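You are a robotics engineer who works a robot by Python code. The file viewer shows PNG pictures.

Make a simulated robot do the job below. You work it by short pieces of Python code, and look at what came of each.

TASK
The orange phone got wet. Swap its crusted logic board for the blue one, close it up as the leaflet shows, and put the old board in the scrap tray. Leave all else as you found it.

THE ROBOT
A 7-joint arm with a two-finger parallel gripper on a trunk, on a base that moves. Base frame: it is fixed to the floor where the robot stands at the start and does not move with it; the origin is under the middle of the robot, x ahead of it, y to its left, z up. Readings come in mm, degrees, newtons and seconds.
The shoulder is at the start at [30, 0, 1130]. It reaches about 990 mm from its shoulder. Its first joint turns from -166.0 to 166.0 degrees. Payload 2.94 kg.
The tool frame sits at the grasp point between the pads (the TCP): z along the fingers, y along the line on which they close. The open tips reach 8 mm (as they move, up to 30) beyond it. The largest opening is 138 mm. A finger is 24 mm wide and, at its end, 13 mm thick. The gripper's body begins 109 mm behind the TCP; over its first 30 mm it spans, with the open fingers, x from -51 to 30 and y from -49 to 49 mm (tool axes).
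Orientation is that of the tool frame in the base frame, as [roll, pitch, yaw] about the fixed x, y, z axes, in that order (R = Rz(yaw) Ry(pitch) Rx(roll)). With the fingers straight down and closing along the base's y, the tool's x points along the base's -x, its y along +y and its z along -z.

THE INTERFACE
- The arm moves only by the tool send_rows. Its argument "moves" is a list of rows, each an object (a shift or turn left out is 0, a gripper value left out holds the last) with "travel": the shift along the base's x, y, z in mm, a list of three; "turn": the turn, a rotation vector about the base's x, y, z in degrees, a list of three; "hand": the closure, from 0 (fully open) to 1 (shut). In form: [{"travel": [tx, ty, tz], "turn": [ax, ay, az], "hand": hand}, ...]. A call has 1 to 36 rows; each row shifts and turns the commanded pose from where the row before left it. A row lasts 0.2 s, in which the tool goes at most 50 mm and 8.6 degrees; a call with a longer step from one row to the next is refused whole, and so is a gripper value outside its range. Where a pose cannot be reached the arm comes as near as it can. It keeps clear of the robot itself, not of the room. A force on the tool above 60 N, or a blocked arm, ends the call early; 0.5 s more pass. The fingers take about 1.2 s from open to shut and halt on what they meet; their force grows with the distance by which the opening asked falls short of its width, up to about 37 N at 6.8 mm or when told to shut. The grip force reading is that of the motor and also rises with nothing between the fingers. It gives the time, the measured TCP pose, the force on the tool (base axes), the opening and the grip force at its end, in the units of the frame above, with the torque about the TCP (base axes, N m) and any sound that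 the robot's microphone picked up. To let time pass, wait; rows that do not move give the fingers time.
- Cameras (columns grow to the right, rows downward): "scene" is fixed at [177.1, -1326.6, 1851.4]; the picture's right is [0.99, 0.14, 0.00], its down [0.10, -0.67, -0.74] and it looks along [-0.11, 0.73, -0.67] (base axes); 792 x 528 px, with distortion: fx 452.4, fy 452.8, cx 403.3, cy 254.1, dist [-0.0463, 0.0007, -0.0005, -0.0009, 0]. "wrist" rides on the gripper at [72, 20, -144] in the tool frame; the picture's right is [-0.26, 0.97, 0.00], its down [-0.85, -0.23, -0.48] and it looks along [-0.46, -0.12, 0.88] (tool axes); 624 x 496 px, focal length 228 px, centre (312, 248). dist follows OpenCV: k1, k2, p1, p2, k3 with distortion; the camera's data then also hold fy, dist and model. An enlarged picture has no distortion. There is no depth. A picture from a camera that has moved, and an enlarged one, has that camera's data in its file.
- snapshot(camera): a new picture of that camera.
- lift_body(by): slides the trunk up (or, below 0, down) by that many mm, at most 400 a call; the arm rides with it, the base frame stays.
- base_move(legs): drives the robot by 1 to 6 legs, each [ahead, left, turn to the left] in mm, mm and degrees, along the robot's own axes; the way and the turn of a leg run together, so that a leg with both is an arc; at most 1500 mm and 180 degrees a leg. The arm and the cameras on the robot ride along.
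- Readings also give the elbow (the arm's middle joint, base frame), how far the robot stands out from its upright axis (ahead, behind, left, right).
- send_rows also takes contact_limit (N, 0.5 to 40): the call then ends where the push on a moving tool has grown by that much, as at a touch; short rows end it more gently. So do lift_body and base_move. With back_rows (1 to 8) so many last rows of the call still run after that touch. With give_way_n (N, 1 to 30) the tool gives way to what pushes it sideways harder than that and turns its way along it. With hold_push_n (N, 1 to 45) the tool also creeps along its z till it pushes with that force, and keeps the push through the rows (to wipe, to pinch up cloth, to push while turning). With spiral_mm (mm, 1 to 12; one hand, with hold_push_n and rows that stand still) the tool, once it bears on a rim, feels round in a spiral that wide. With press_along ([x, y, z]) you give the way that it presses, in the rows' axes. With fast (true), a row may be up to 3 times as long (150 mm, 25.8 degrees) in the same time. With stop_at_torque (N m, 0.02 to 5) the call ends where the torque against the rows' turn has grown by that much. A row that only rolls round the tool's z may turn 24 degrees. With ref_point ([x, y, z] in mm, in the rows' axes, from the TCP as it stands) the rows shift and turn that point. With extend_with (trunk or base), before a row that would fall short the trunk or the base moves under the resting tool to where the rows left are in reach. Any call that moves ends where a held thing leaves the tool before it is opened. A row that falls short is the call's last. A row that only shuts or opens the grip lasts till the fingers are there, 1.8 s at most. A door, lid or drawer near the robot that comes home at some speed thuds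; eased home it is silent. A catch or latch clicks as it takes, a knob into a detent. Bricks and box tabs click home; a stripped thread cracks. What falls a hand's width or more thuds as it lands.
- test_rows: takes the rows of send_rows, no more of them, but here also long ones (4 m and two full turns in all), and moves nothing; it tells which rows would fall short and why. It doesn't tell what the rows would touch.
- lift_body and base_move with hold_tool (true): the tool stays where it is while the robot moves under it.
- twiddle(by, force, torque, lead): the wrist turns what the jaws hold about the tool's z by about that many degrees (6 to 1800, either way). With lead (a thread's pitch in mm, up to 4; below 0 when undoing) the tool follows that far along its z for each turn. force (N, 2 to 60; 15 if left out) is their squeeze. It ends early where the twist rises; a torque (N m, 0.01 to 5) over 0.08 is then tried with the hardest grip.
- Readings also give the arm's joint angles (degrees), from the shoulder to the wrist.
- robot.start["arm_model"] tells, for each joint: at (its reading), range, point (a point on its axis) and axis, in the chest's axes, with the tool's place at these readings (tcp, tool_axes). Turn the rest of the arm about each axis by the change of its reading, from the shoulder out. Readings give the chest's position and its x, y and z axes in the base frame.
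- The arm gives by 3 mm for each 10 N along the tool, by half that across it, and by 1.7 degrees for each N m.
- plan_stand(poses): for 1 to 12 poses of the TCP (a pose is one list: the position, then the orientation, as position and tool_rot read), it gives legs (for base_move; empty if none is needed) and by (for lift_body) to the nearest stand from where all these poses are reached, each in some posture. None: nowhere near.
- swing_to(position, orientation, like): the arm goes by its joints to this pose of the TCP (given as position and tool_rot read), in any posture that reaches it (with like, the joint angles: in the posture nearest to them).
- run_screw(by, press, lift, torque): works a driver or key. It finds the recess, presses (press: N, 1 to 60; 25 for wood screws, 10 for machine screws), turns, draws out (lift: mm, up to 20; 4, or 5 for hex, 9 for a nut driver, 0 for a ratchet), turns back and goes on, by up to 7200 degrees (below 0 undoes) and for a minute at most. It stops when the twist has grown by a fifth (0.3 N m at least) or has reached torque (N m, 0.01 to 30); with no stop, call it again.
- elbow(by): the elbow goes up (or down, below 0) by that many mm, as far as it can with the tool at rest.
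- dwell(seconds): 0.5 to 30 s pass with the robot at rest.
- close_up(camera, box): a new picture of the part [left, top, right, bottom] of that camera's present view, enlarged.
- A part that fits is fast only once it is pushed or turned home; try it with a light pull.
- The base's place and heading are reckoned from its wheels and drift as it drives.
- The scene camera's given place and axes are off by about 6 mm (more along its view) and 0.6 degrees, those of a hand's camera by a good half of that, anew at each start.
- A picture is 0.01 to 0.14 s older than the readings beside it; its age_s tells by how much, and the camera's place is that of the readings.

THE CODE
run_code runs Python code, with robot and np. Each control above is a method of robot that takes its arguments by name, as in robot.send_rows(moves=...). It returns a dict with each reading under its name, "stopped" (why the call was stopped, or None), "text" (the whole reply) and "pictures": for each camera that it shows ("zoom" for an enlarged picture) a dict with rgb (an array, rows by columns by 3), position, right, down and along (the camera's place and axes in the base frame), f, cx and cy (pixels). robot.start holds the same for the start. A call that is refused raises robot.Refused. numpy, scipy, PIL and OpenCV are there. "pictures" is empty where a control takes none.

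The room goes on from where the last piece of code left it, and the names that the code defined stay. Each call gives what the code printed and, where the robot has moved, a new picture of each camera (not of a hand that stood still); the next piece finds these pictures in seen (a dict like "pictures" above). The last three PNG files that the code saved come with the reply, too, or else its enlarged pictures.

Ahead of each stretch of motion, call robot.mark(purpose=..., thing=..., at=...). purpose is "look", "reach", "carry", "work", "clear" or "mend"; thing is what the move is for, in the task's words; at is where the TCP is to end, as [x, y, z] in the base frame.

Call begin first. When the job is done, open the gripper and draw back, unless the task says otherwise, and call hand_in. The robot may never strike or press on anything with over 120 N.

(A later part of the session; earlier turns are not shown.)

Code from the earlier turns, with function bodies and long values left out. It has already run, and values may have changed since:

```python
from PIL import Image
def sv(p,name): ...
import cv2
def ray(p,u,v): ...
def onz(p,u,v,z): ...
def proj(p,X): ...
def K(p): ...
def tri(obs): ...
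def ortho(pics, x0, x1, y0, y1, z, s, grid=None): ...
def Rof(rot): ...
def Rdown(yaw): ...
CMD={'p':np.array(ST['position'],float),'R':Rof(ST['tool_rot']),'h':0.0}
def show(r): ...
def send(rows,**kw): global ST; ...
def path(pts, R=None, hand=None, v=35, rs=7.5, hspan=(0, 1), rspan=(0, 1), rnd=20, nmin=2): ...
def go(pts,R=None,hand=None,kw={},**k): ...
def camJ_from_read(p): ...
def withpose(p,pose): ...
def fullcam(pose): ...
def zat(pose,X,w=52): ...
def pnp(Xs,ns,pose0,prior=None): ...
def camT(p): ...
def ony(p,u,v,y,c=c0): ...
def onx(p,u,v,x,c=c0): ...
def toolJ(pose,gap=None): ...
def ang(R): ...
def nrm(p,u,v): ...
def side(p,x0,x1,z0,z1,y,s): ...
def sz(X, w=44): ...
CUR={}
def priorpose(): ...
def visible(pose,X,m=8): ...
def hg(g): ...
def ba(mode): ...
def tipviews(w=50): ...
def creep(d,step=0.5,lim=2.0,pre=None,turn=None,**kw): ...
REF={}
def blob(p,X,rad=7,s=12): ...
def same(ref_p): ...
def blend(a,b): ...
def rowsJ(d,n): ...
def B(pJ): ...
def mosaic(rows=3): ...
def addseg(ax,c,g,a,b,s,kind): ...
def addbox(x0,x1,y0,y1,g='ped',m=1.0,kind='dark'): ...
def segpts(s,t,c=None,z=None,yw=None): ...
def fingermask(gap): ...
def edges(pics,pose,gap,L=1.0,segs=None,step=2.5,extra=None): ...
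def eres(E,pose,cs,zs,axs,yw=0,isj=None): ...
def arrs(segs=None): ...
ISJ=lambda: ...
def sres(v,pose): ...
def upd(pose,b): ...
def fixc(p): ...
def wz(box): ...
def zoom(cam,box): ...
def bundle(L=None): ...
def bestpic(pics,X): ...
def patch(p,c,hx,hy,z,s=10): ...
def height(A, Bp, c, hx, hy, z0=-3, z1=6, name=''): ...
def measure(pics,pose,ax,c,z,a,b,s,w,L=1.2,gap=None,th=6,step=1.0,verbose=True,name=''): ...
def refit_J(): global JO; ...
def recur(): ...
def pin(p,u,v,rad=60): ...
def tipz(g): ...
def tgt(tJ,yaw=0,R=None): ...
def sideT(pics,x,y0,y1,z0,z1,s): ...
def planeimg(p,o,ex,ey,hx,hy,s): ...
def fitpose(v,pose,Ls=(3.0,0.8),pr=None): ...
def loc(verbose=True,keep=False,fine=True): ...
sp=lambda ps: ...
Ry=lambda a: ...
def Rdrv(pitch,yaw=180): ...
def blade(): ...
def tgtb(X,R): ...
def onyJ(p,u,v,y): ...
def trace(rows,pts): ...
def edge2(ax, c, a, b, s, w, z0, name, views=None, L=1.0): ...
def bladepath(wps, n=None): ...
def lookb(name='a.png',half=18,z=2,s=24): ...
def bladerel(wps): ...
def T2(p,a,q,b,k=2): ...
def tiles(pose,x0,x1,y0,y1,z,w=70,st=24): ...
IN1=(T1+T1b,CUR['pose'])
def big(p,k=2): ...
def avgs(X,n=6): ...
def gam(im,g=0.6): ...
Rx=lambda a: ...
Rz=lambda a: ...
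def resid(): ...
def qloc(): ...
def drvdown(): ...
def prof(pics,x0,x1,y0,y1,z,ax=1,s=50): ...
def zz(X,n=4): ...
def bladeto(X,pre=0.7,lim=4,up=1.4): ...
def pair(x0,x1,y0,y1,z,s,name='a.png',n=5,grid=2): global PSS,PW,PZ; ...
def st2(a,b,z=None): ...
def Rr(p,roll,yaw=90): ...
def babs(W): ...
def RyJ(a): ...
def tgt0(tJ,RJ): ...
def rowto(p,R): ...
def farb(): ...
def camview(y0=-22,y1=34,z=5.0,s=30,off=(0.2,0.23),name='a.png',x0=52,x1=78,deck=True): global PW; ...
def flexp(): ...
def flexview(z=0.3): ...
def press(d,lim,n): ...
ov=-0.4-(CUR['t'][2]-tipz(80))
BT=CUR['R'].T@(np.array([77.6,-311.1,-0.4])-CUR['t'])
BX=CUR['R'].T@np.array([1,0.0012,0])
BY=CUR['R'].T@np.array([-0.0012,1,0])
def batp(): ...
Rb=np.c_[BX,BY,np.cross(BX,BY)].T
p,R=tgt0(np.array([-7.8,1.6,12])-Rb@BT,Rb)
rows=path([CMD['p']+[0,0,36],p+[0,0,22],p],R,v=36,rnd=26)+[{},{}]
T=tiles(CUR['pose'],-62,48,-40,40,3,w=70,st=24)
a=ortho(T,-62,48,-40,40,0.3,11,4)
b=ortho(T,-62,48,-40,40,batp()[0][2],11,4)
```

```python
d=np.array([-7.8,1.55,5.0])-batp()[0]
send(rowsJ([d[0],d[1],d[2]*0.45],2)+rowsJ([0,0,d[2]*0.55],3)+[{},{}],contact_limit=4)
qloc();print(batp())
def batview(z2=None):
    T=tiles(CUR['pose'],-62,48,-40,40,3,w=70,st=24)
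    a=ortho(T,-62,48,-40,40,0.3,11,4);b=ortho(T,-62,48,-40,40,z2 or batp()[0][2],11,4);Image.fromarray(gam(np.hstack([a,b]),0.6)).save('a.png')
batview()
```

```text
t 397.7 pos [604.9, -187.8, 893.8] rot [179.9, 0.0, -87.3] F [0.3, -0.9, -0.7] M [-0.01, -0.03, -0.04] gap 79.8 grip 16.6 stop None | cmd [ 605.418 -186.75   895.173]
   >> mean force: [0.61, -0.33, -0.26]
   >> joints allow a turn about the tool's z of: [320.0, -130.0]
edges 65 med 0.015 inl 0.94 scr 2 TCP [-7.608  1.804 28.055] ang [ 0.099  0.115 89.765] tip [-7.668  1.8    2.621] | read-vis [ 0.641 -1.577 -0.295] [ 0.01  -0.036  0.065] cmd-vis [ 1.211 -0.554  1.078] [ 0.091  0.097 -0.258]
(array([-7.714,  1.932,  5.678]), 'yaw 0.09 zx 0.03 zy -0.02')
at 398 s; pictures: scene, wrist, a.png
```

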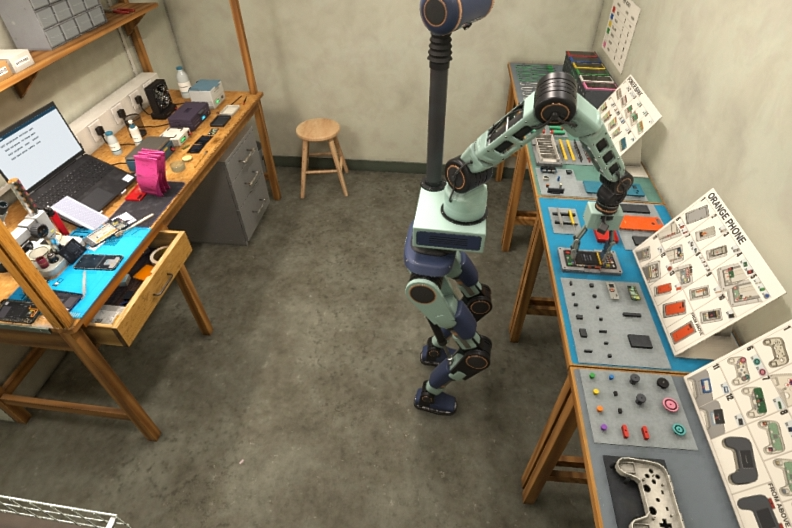

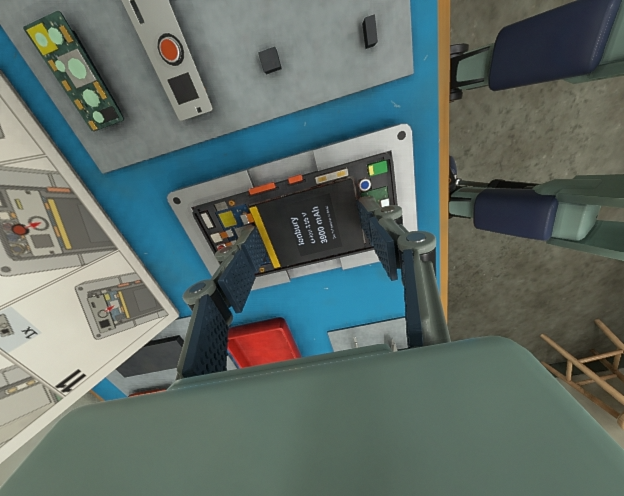

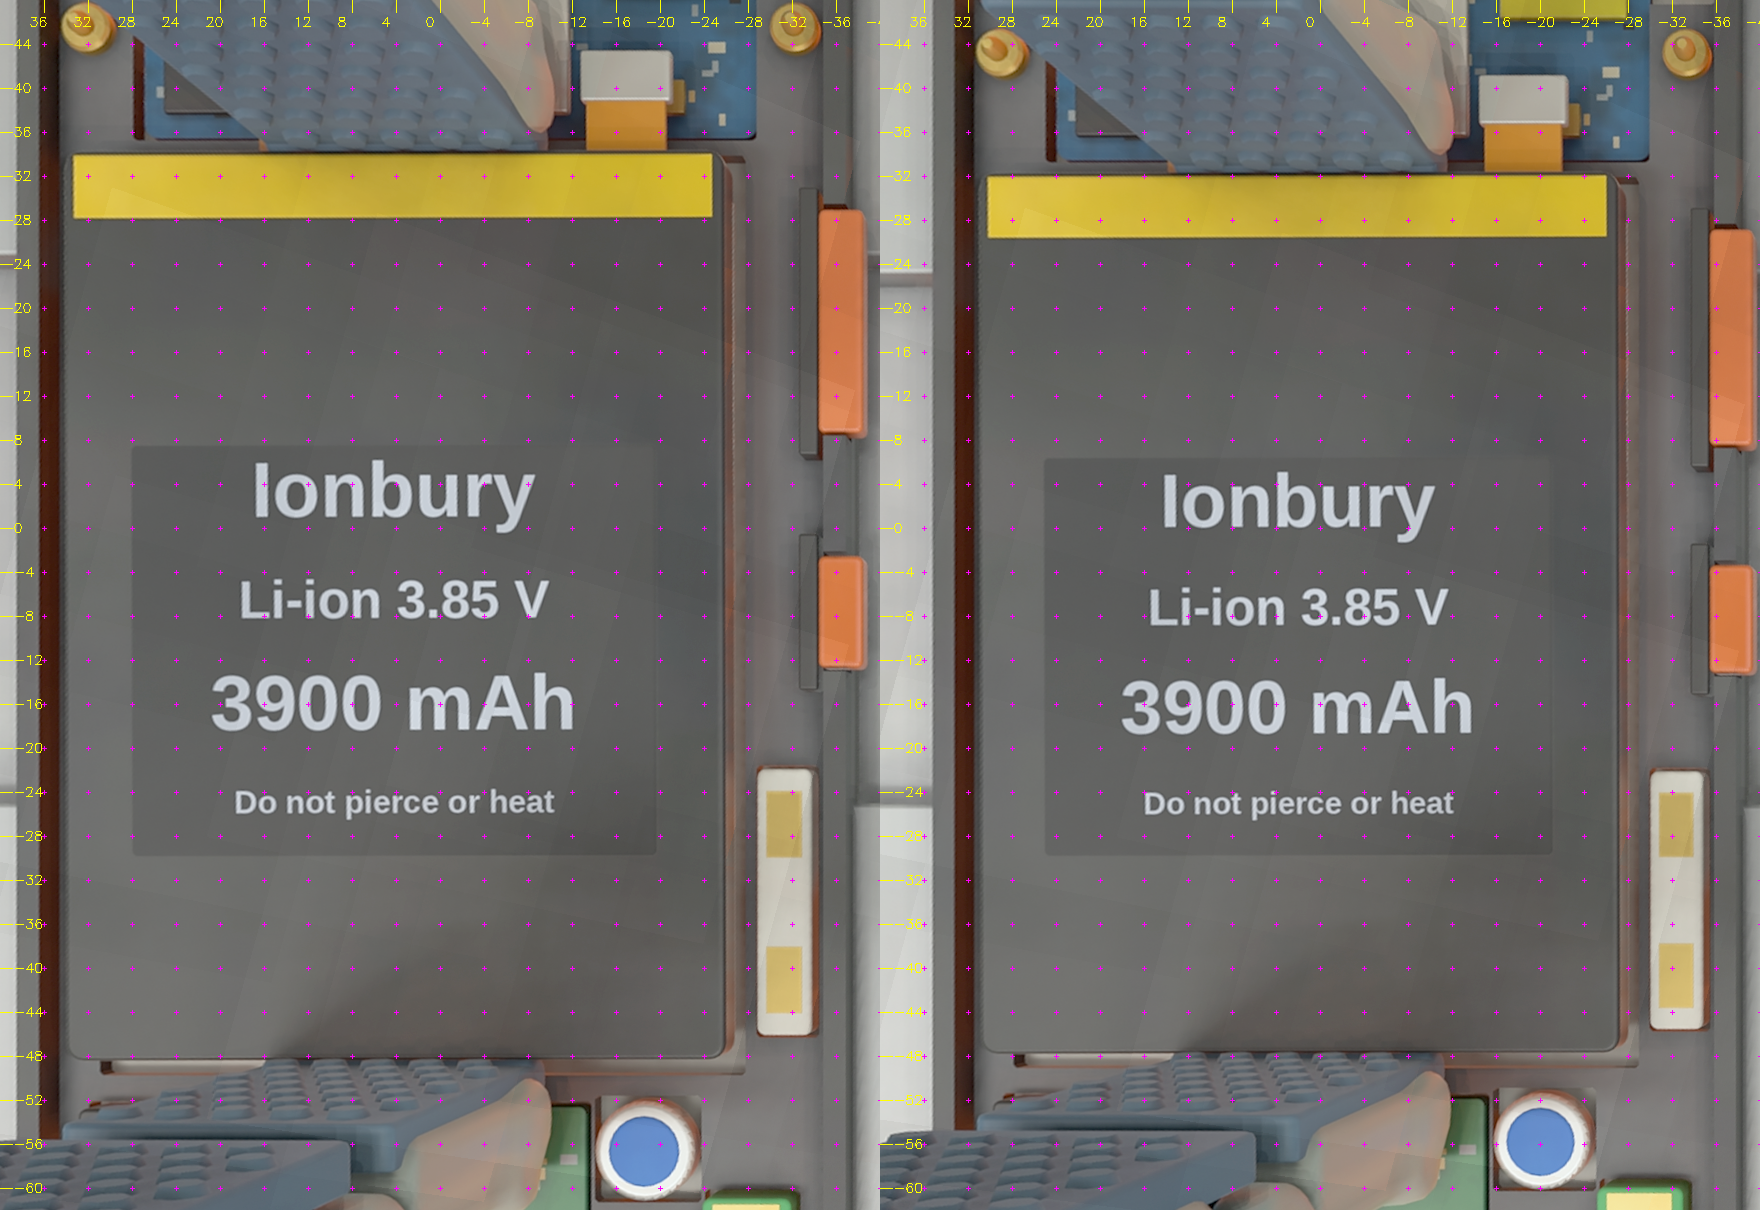

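```python
send(rowsJ([-0.1,-0.4,-0.5],1)+rowsJ([0,0,-1.0],2)+[{},{}],contact_limit=4)
qloc();print(batp())
batview()
```

```text
t 398.9 pos [604.4, -187.9, 893.5] rot [179.9, 0.0, -87.3] F [-0.4, 1.2, 0.8] M [-0.02, 0.01, 0.0] gap 79.8 grip 16.4 stop None | cmd [ 605.338 -187.154  893.673]
   >> mean force: [-1.07, 1.06, 0.13]
   >> joints allow a turn about the tool's z of: [320.0, -130.0]
edges 64 med 0.012 inl 0.94 scr 2 TCP [-7.647  0.998 27.233] ang [ 0.115  0.098 89.776] tip [-7.707  1.003  1.798] | read-vis [ 0.175 -0.845  0.227] [-0.011 -0.036  0.053] cmd-vis [ 1.15  -0.147  0.4  ] [ 0.07   0.097 -0.27 ]
(array([-7.753,  1.134,  4.856]), 'yaw 0.10 zx 0.03 zy -0.01')
at 399 s; pictures: scene, wrist, a.png
```

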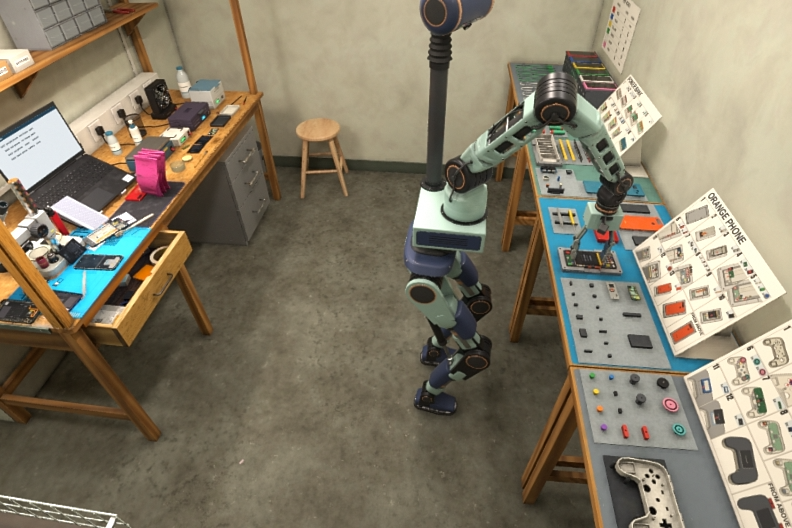

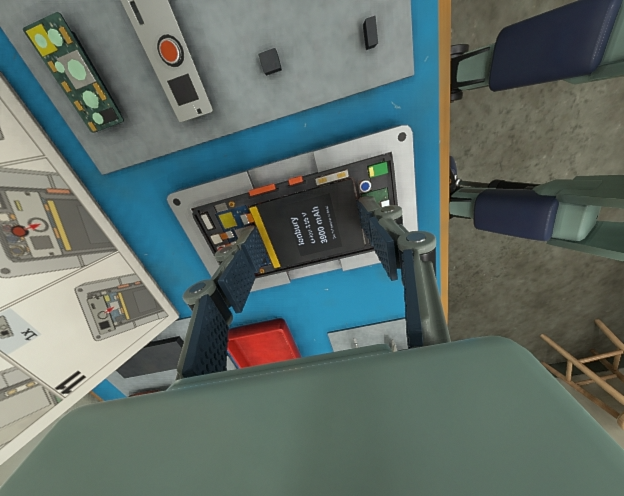

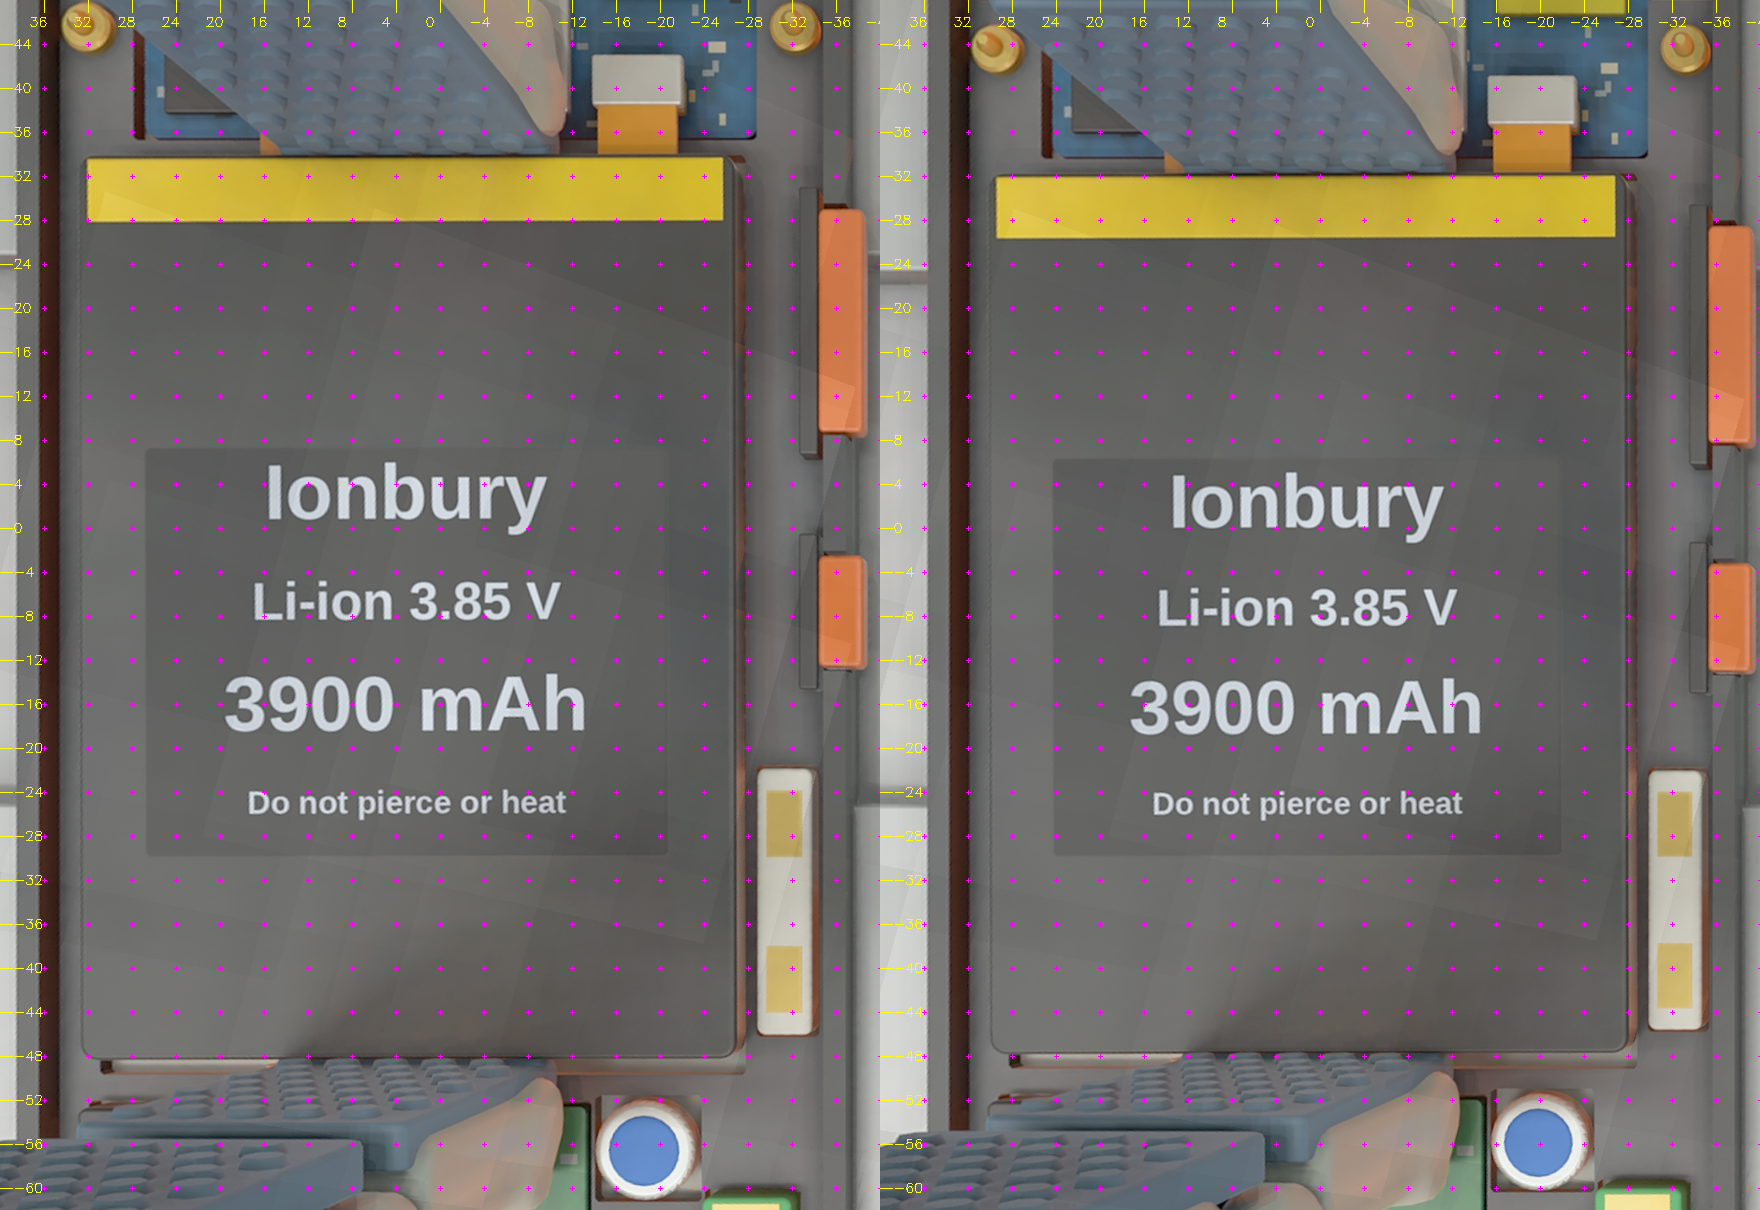

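```python
robot.mark(purpose='clear',thing='battery',at=(CMD['p']+[0,0,10]).tolist())
send([dict(hand=hg(83)),dict(hand=hg(87)),{}])
p,R=tgt([6,-7,4.6+3+tipz(22)],90)
rows=path([CMD['p']+[0,0,12],p+[0,0,4],p],None,hand=hg(22),v=8,rnd=6,hspan=(0.3,0.95),nmin=8)+[{},{}]
robot.mark(purpose='reach',thing='battery',at=p.tolist())
send(rows)
qloc()
batview(4.4)
```

```text
t 399.7 pos [605.7, -187.3, 891.9] rot [179.9, 0.1, -87.7] F [0.5, 0.3, 0.5] M [0.0, 0.0, 0.0] gap 87.8 grip 0.0 stop None | cmd [ 605.338 -187.154  893.673]
   >> mean force: [-0.44, 0.15, 0.39]
   >> joints allow a turn about the tool's z of: [320.0, -130.0]
t 401.8 pos [616.7, -194.0, 901.6] rot [179.5, 0.1, -87.7] F [0.4, -0.6, -0.7] M [0.01, -0.02, 0.0] gap 21.8 grip 0.1 stop None | cmd [ 619.368 -194.459  901.762]
   >> mean force: [-0.19, 0.27, 0.06]
   >> joints allow a turn about the tool's z of: [320.0, -130.0]
edges 83 med 0.024 inl 0.94 scr 1 TCP [ 6.318 -6.97  34.816] ang [ 0.424  0.363 89.446] tip [ 6.075 -6.95   7.111] | read-vis [-1.81   0.415  0.743] [ 0.063 -0.003 -0.016] cmd-vis [ 0.831 -0.177  0.905] [ 0.041 -0.269  0.06 ]
at 402 s; pictures: scene, wrist, a.png
```

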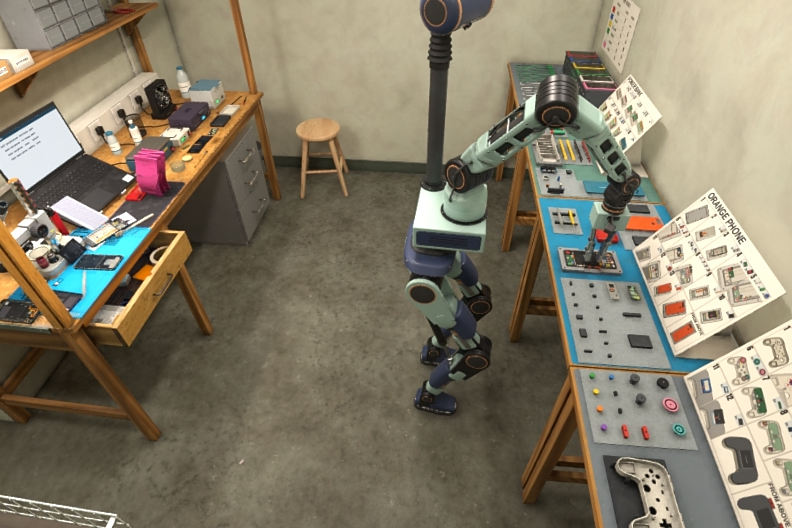

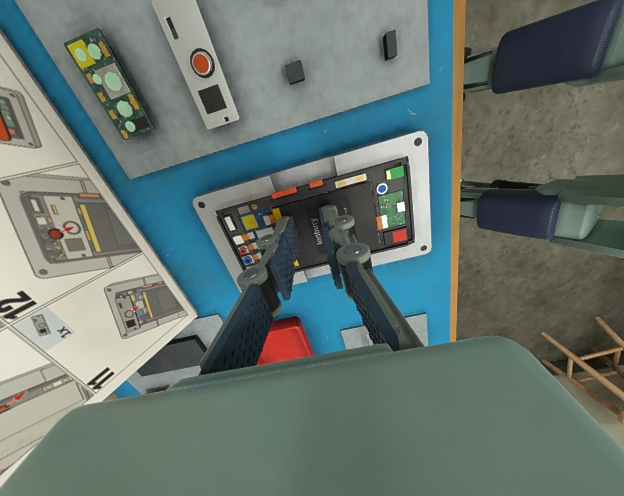

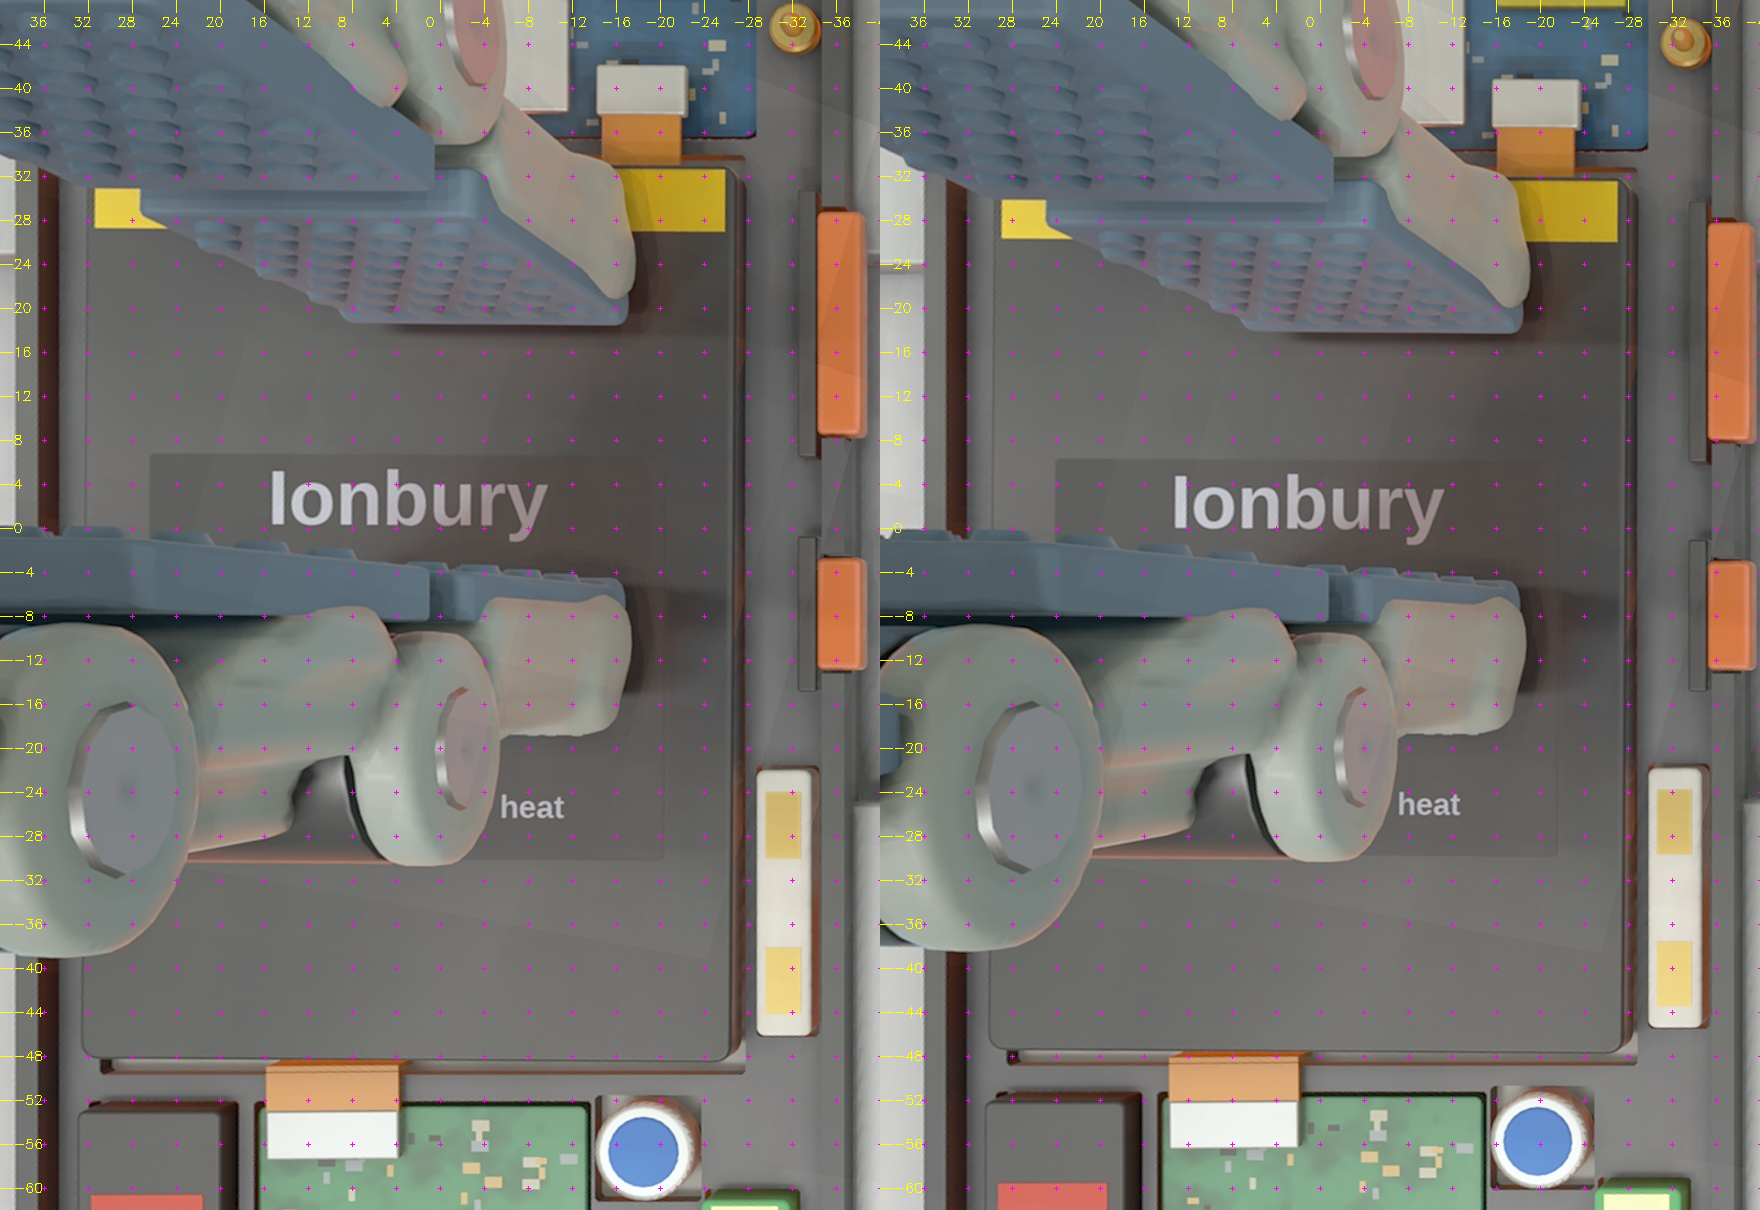

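```python
robot.mark(purpose='work',thing='battery',at=(CMD['p']-[0,0,4]).tolist())
send(rowsJ([0,0,-2],1))
press(7.5,12,10)
qloc()
batview(2.9)
```

```text
t 402.3 pos [617.3, -196.3, 898.3] rot [179.5, 0.1, -87.7] F [0.7, 0.0, 0.7] M [0.01, -0.03, -0.01] gap 21.8 grip 0.0 stop None | cmd [ 619.368 -194.459  899.762]
   >> joints allow a turn about the tool's z of: [320.0, -130.0]
t 405.0 pos [620.0, -194.2, 896.6] rot [179.6, 0.1, -87.7] F [0.3, 0.6, 3.0] M [-0.01, -0.05, -0.01] gap 21.8 grip 0.1 stop stopped in row 11: the force on the tool changed by as much as was asked; the commanded pose now lies on the row's line, as far along as the tool got | cmd [ 620.  -194.2  896.6]
   >> joints allow a turn about the tool's z of: [320.0, -130.0]
   >> heard: snap
   >> stopped in row 11: the force on the tool changed by as much as was asked; the commanded pose now lies on the row's line, as far along as the tool got
edges 82 med 0.022 inl 0.94 scr 2 TCP [ 7.046 -6.877 30.85 ] ang [ 0.304  0.271 89.442] tip [ 6.869 -6.866  3.144] | read-vis [ 0.747 -0.043 -0.29 ] [ 0.082  0.032 -0.012] cmd-vis [ 0.747 -0.043 -0.29 ] [ 0.082  0.032 -0.012]
at 405 s; pictures: scene, wrist, a.png
```

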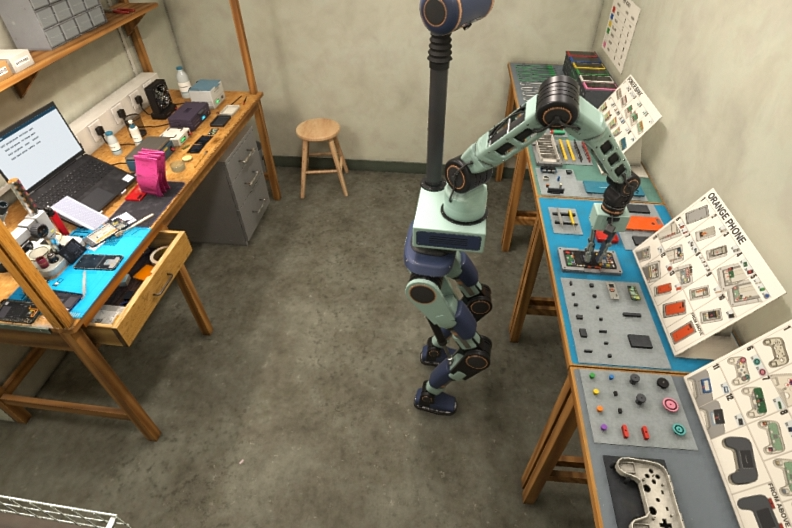

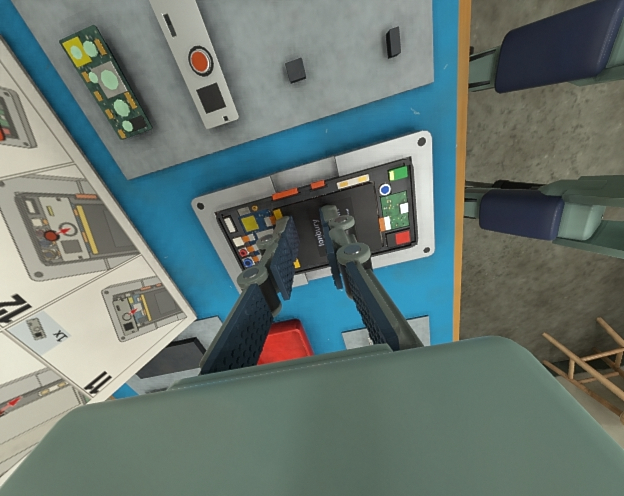

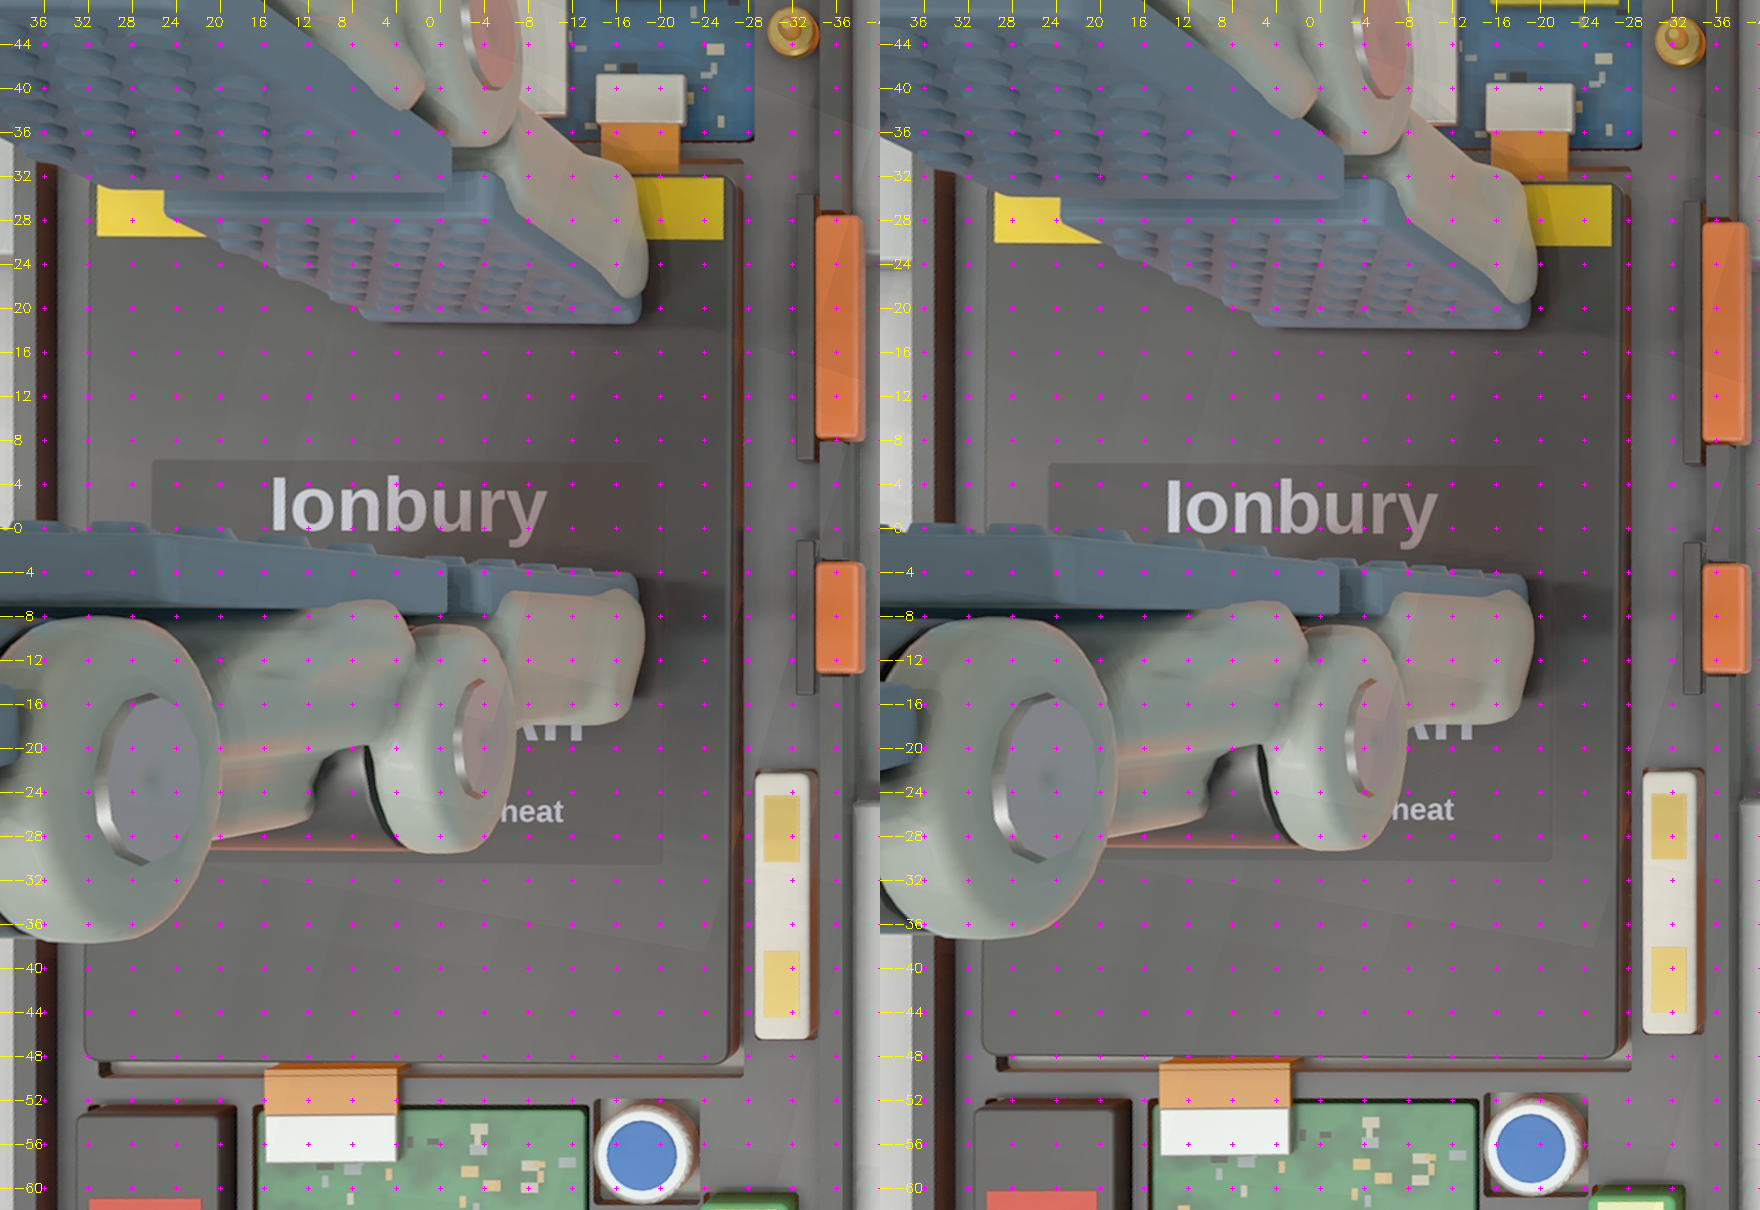

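```python
T=tiles(CUR['pose'],26,64,-168,-88,-2.9,w=70,st=24)
a=ortho(T,26,64,-168,-88,-2.9,20,2);Image.fromarray(gam(a,0.9)).save('a.png');print(CUR['pose'][0])
pics=IN1[0];b=ortho(pics,28,80,-40,40,2.85,20,2);Image.fromarray(gam(b,0.9)).save('b.png');print(IN1[1][0])
q=sz([45,-127,-2],22);Image.fromarray(cv2.resize(q['rgb'],None,fx=1.5,fy=1.5,interpolation=cv2.INTER_CUBIC)).save('c.png')
print({k:(v if k=='put' else type(v)) for k,v in REF['plate'].items()})
```

```text
[-13.725 -75.181 175.733]
[ 31.899 -19.62  197.504]
{'t': <class 'numpy.ndarray'>, 'R': <class 'numpy.ndarray'>, 'pose': <class 'tuple'>, 'pics': <class 'list'>, 'put': {'t': array([  41.633, -127.395,   21.416]), 'R': array([[ 0.997, -0.004,  0.079],
       [-0.004, -1.   ,  0.001],
       [ 0.079, -0.002, -0.997]]), 'cmd': array([ 660.2, -313.6,  887.3]), 'cR': array([[ 0.996,  0.047,  0.081],
       [ 0.047, -0.999,  0.005],
       [ 0.081, -0.001, -0.997]])}}
at 405 s; pictures: a.png, b.png, c.png
```

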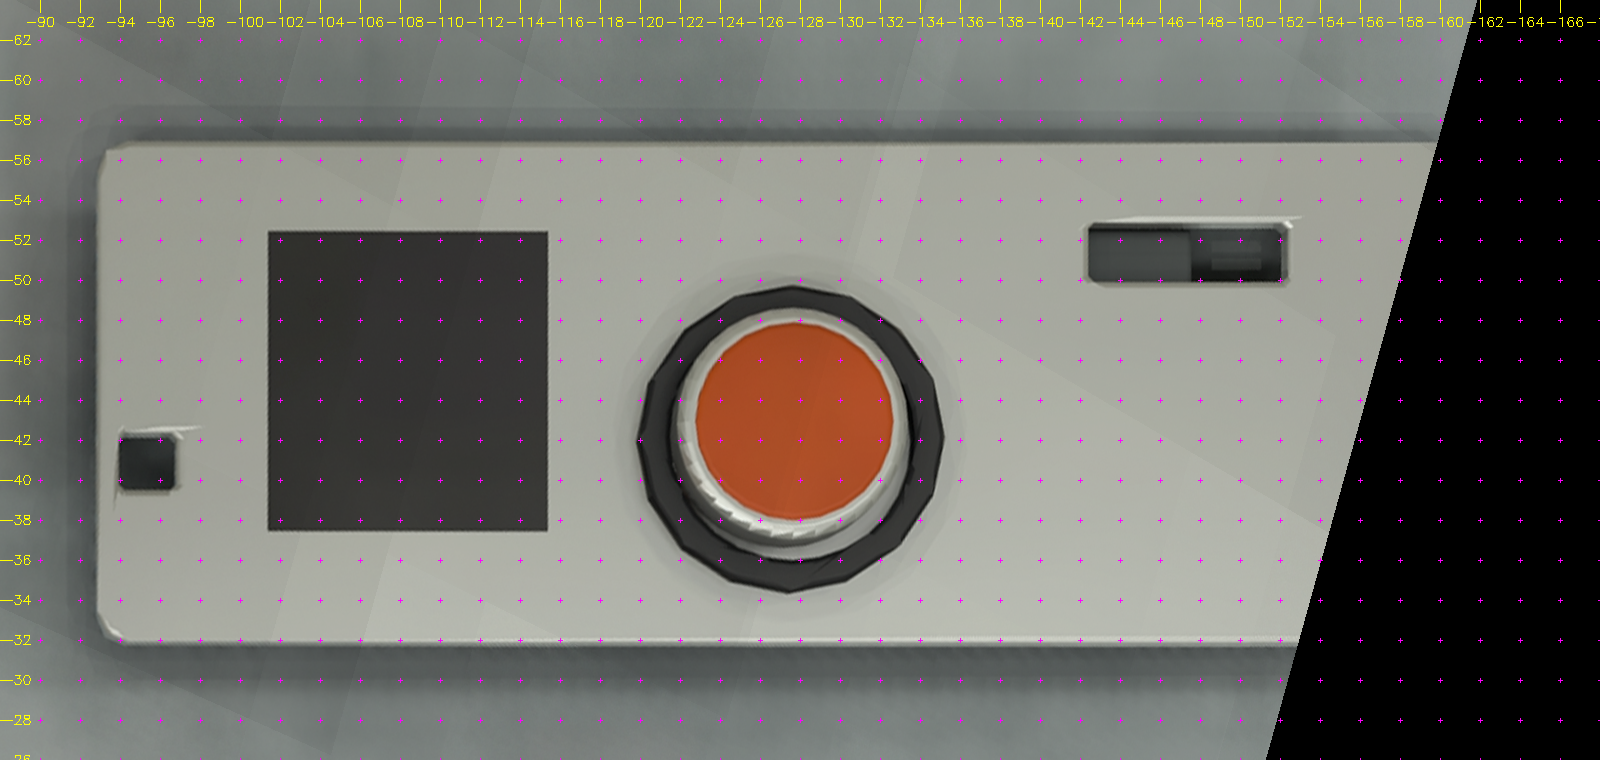

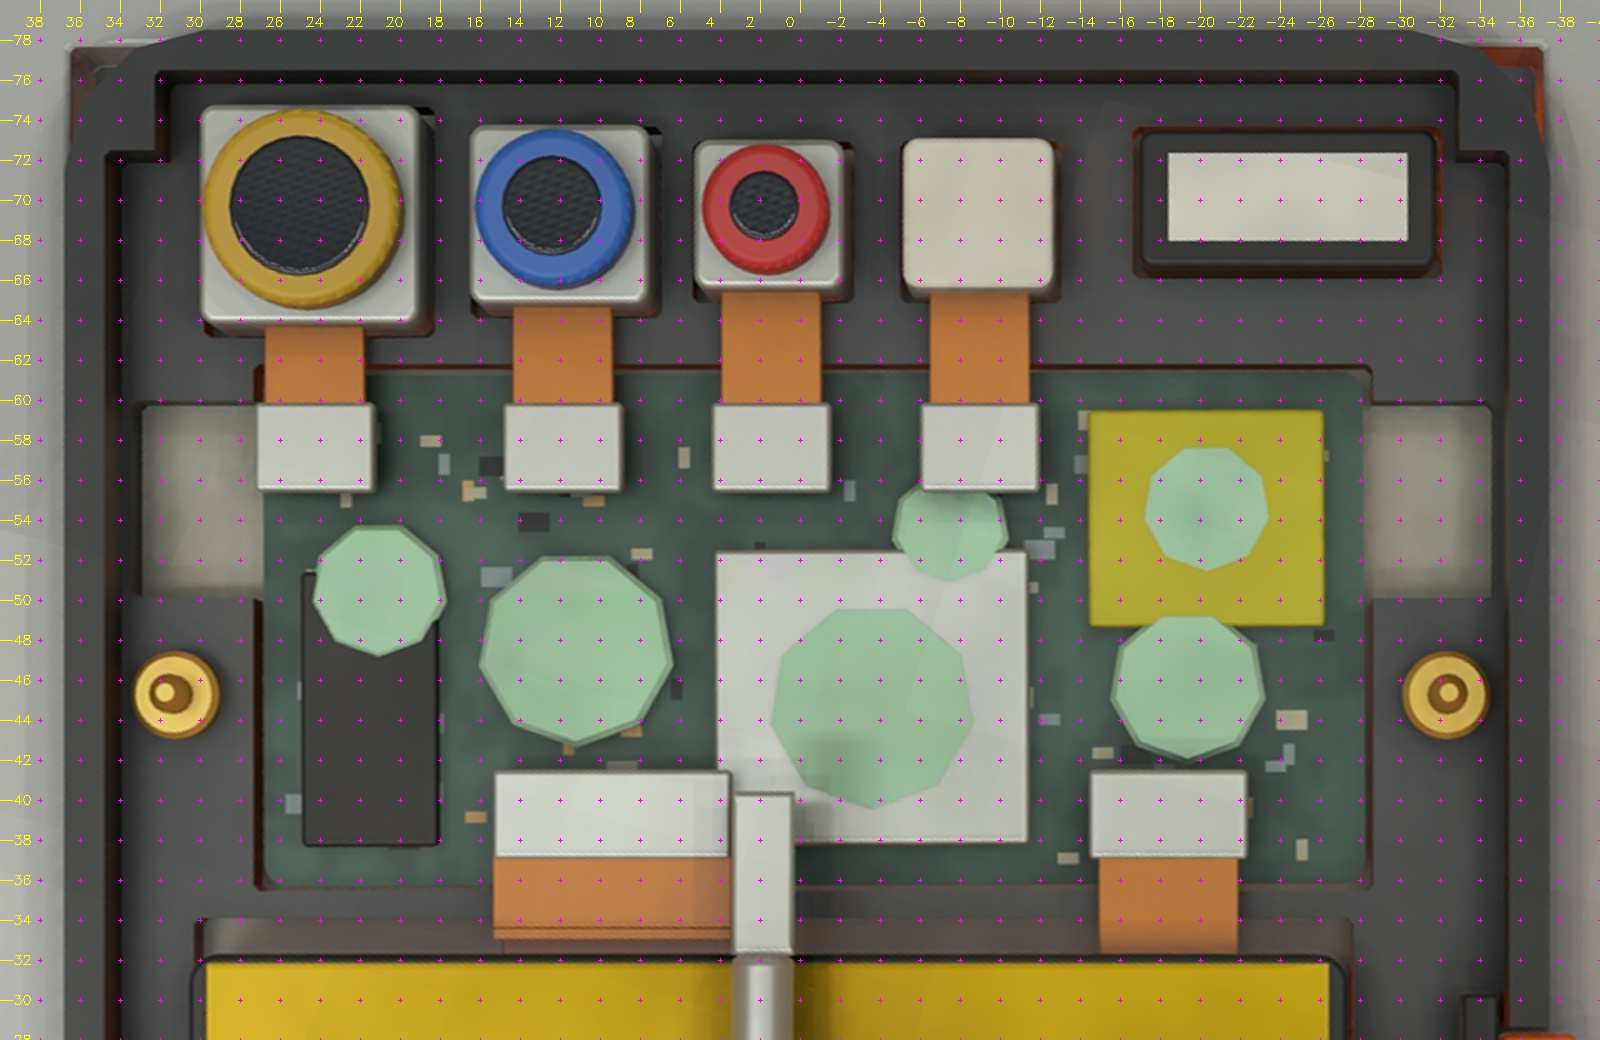

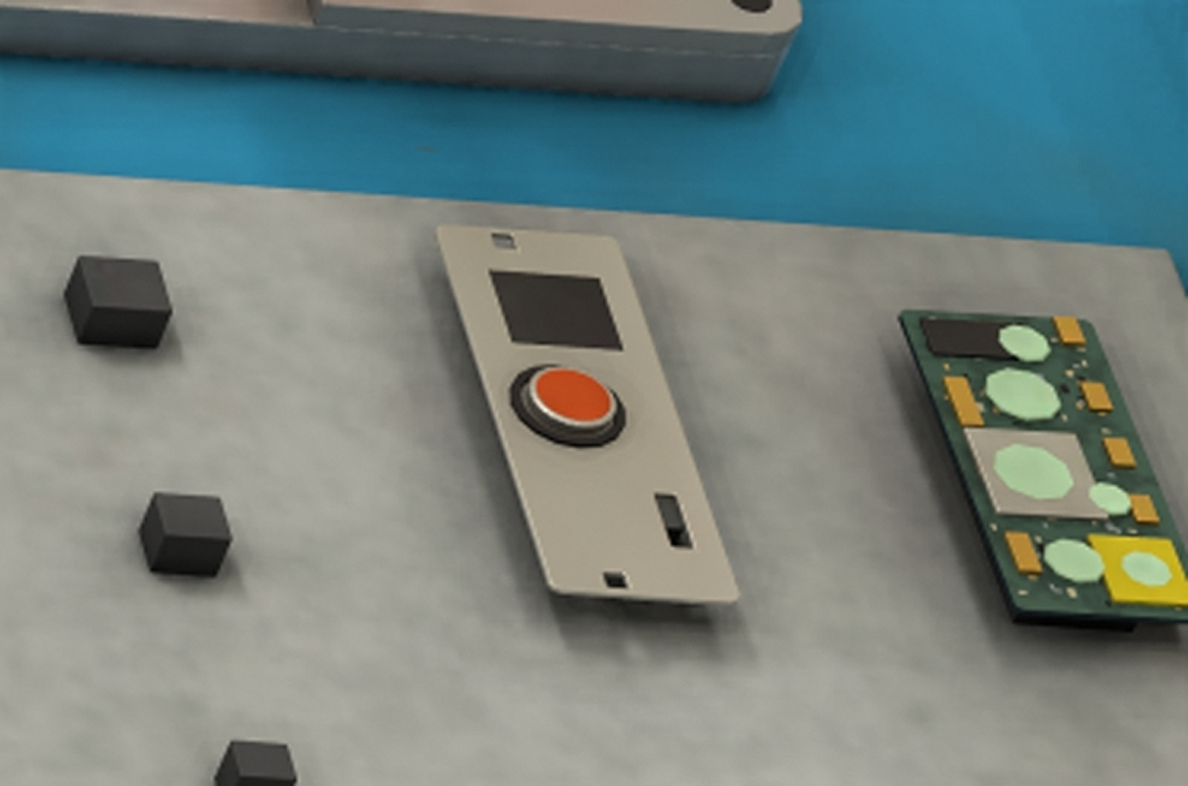

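```python
Rp=Rdown(0);tP=np.array([44.3,-127.4,21.5])
p,R=tgt(tP+[0,0,8],0)
rows=path([CMD['p']+[0,0,26],p+[0,0,20],p],R,hand=hg(78),v=30,rs=8.3,rnd=22,rspan=(0.1,0.9),hspan=(0.2,0.8))+[{},{}]
print(robot.test_rows(moves=rows)['text'][:200],len(rows))
robot.mark(purpose='reach',thing='shield plate',at=(p-[0,0,8]).tolist())
send(rows)
qloc()
pair(26,64,-168,-88,-2.9,11)
print(CUR['pose'][0])
```

```text
every row is in reach 23
t 409.6 pos [661.3, -313.3, 893.8] rot [179.8, -0.3, -177.3] F [0.6, 0.1, -0.3] M [0.01, 0.0, 0.01] gap 78.5 grip 0.0 stop None | cmd [ 663.241 -312.707  895.25 ]
   >> mean force: [0.34, 0.03, 0.05]
   >> joints allow a turn about the tool's z of: [240.0, -200.0]
edges 186 med 0.024 inl 0.95 scr 1 TCP [  44.448 -127.927   28.592] ang [ 0.202  0.244 -0.153] tip [  44.339 -127.836    2.955] | read-vis [-1.37  -0.011 -0.833] [-0.002  0.056 -0.017] cmd-vis [0.599 0.484 0.618] [-0.153 -0.193 -0.017]
[ -23.336 -107.224  173.73 ]
at 410 s; pictures: scene, wrist, a.png
```

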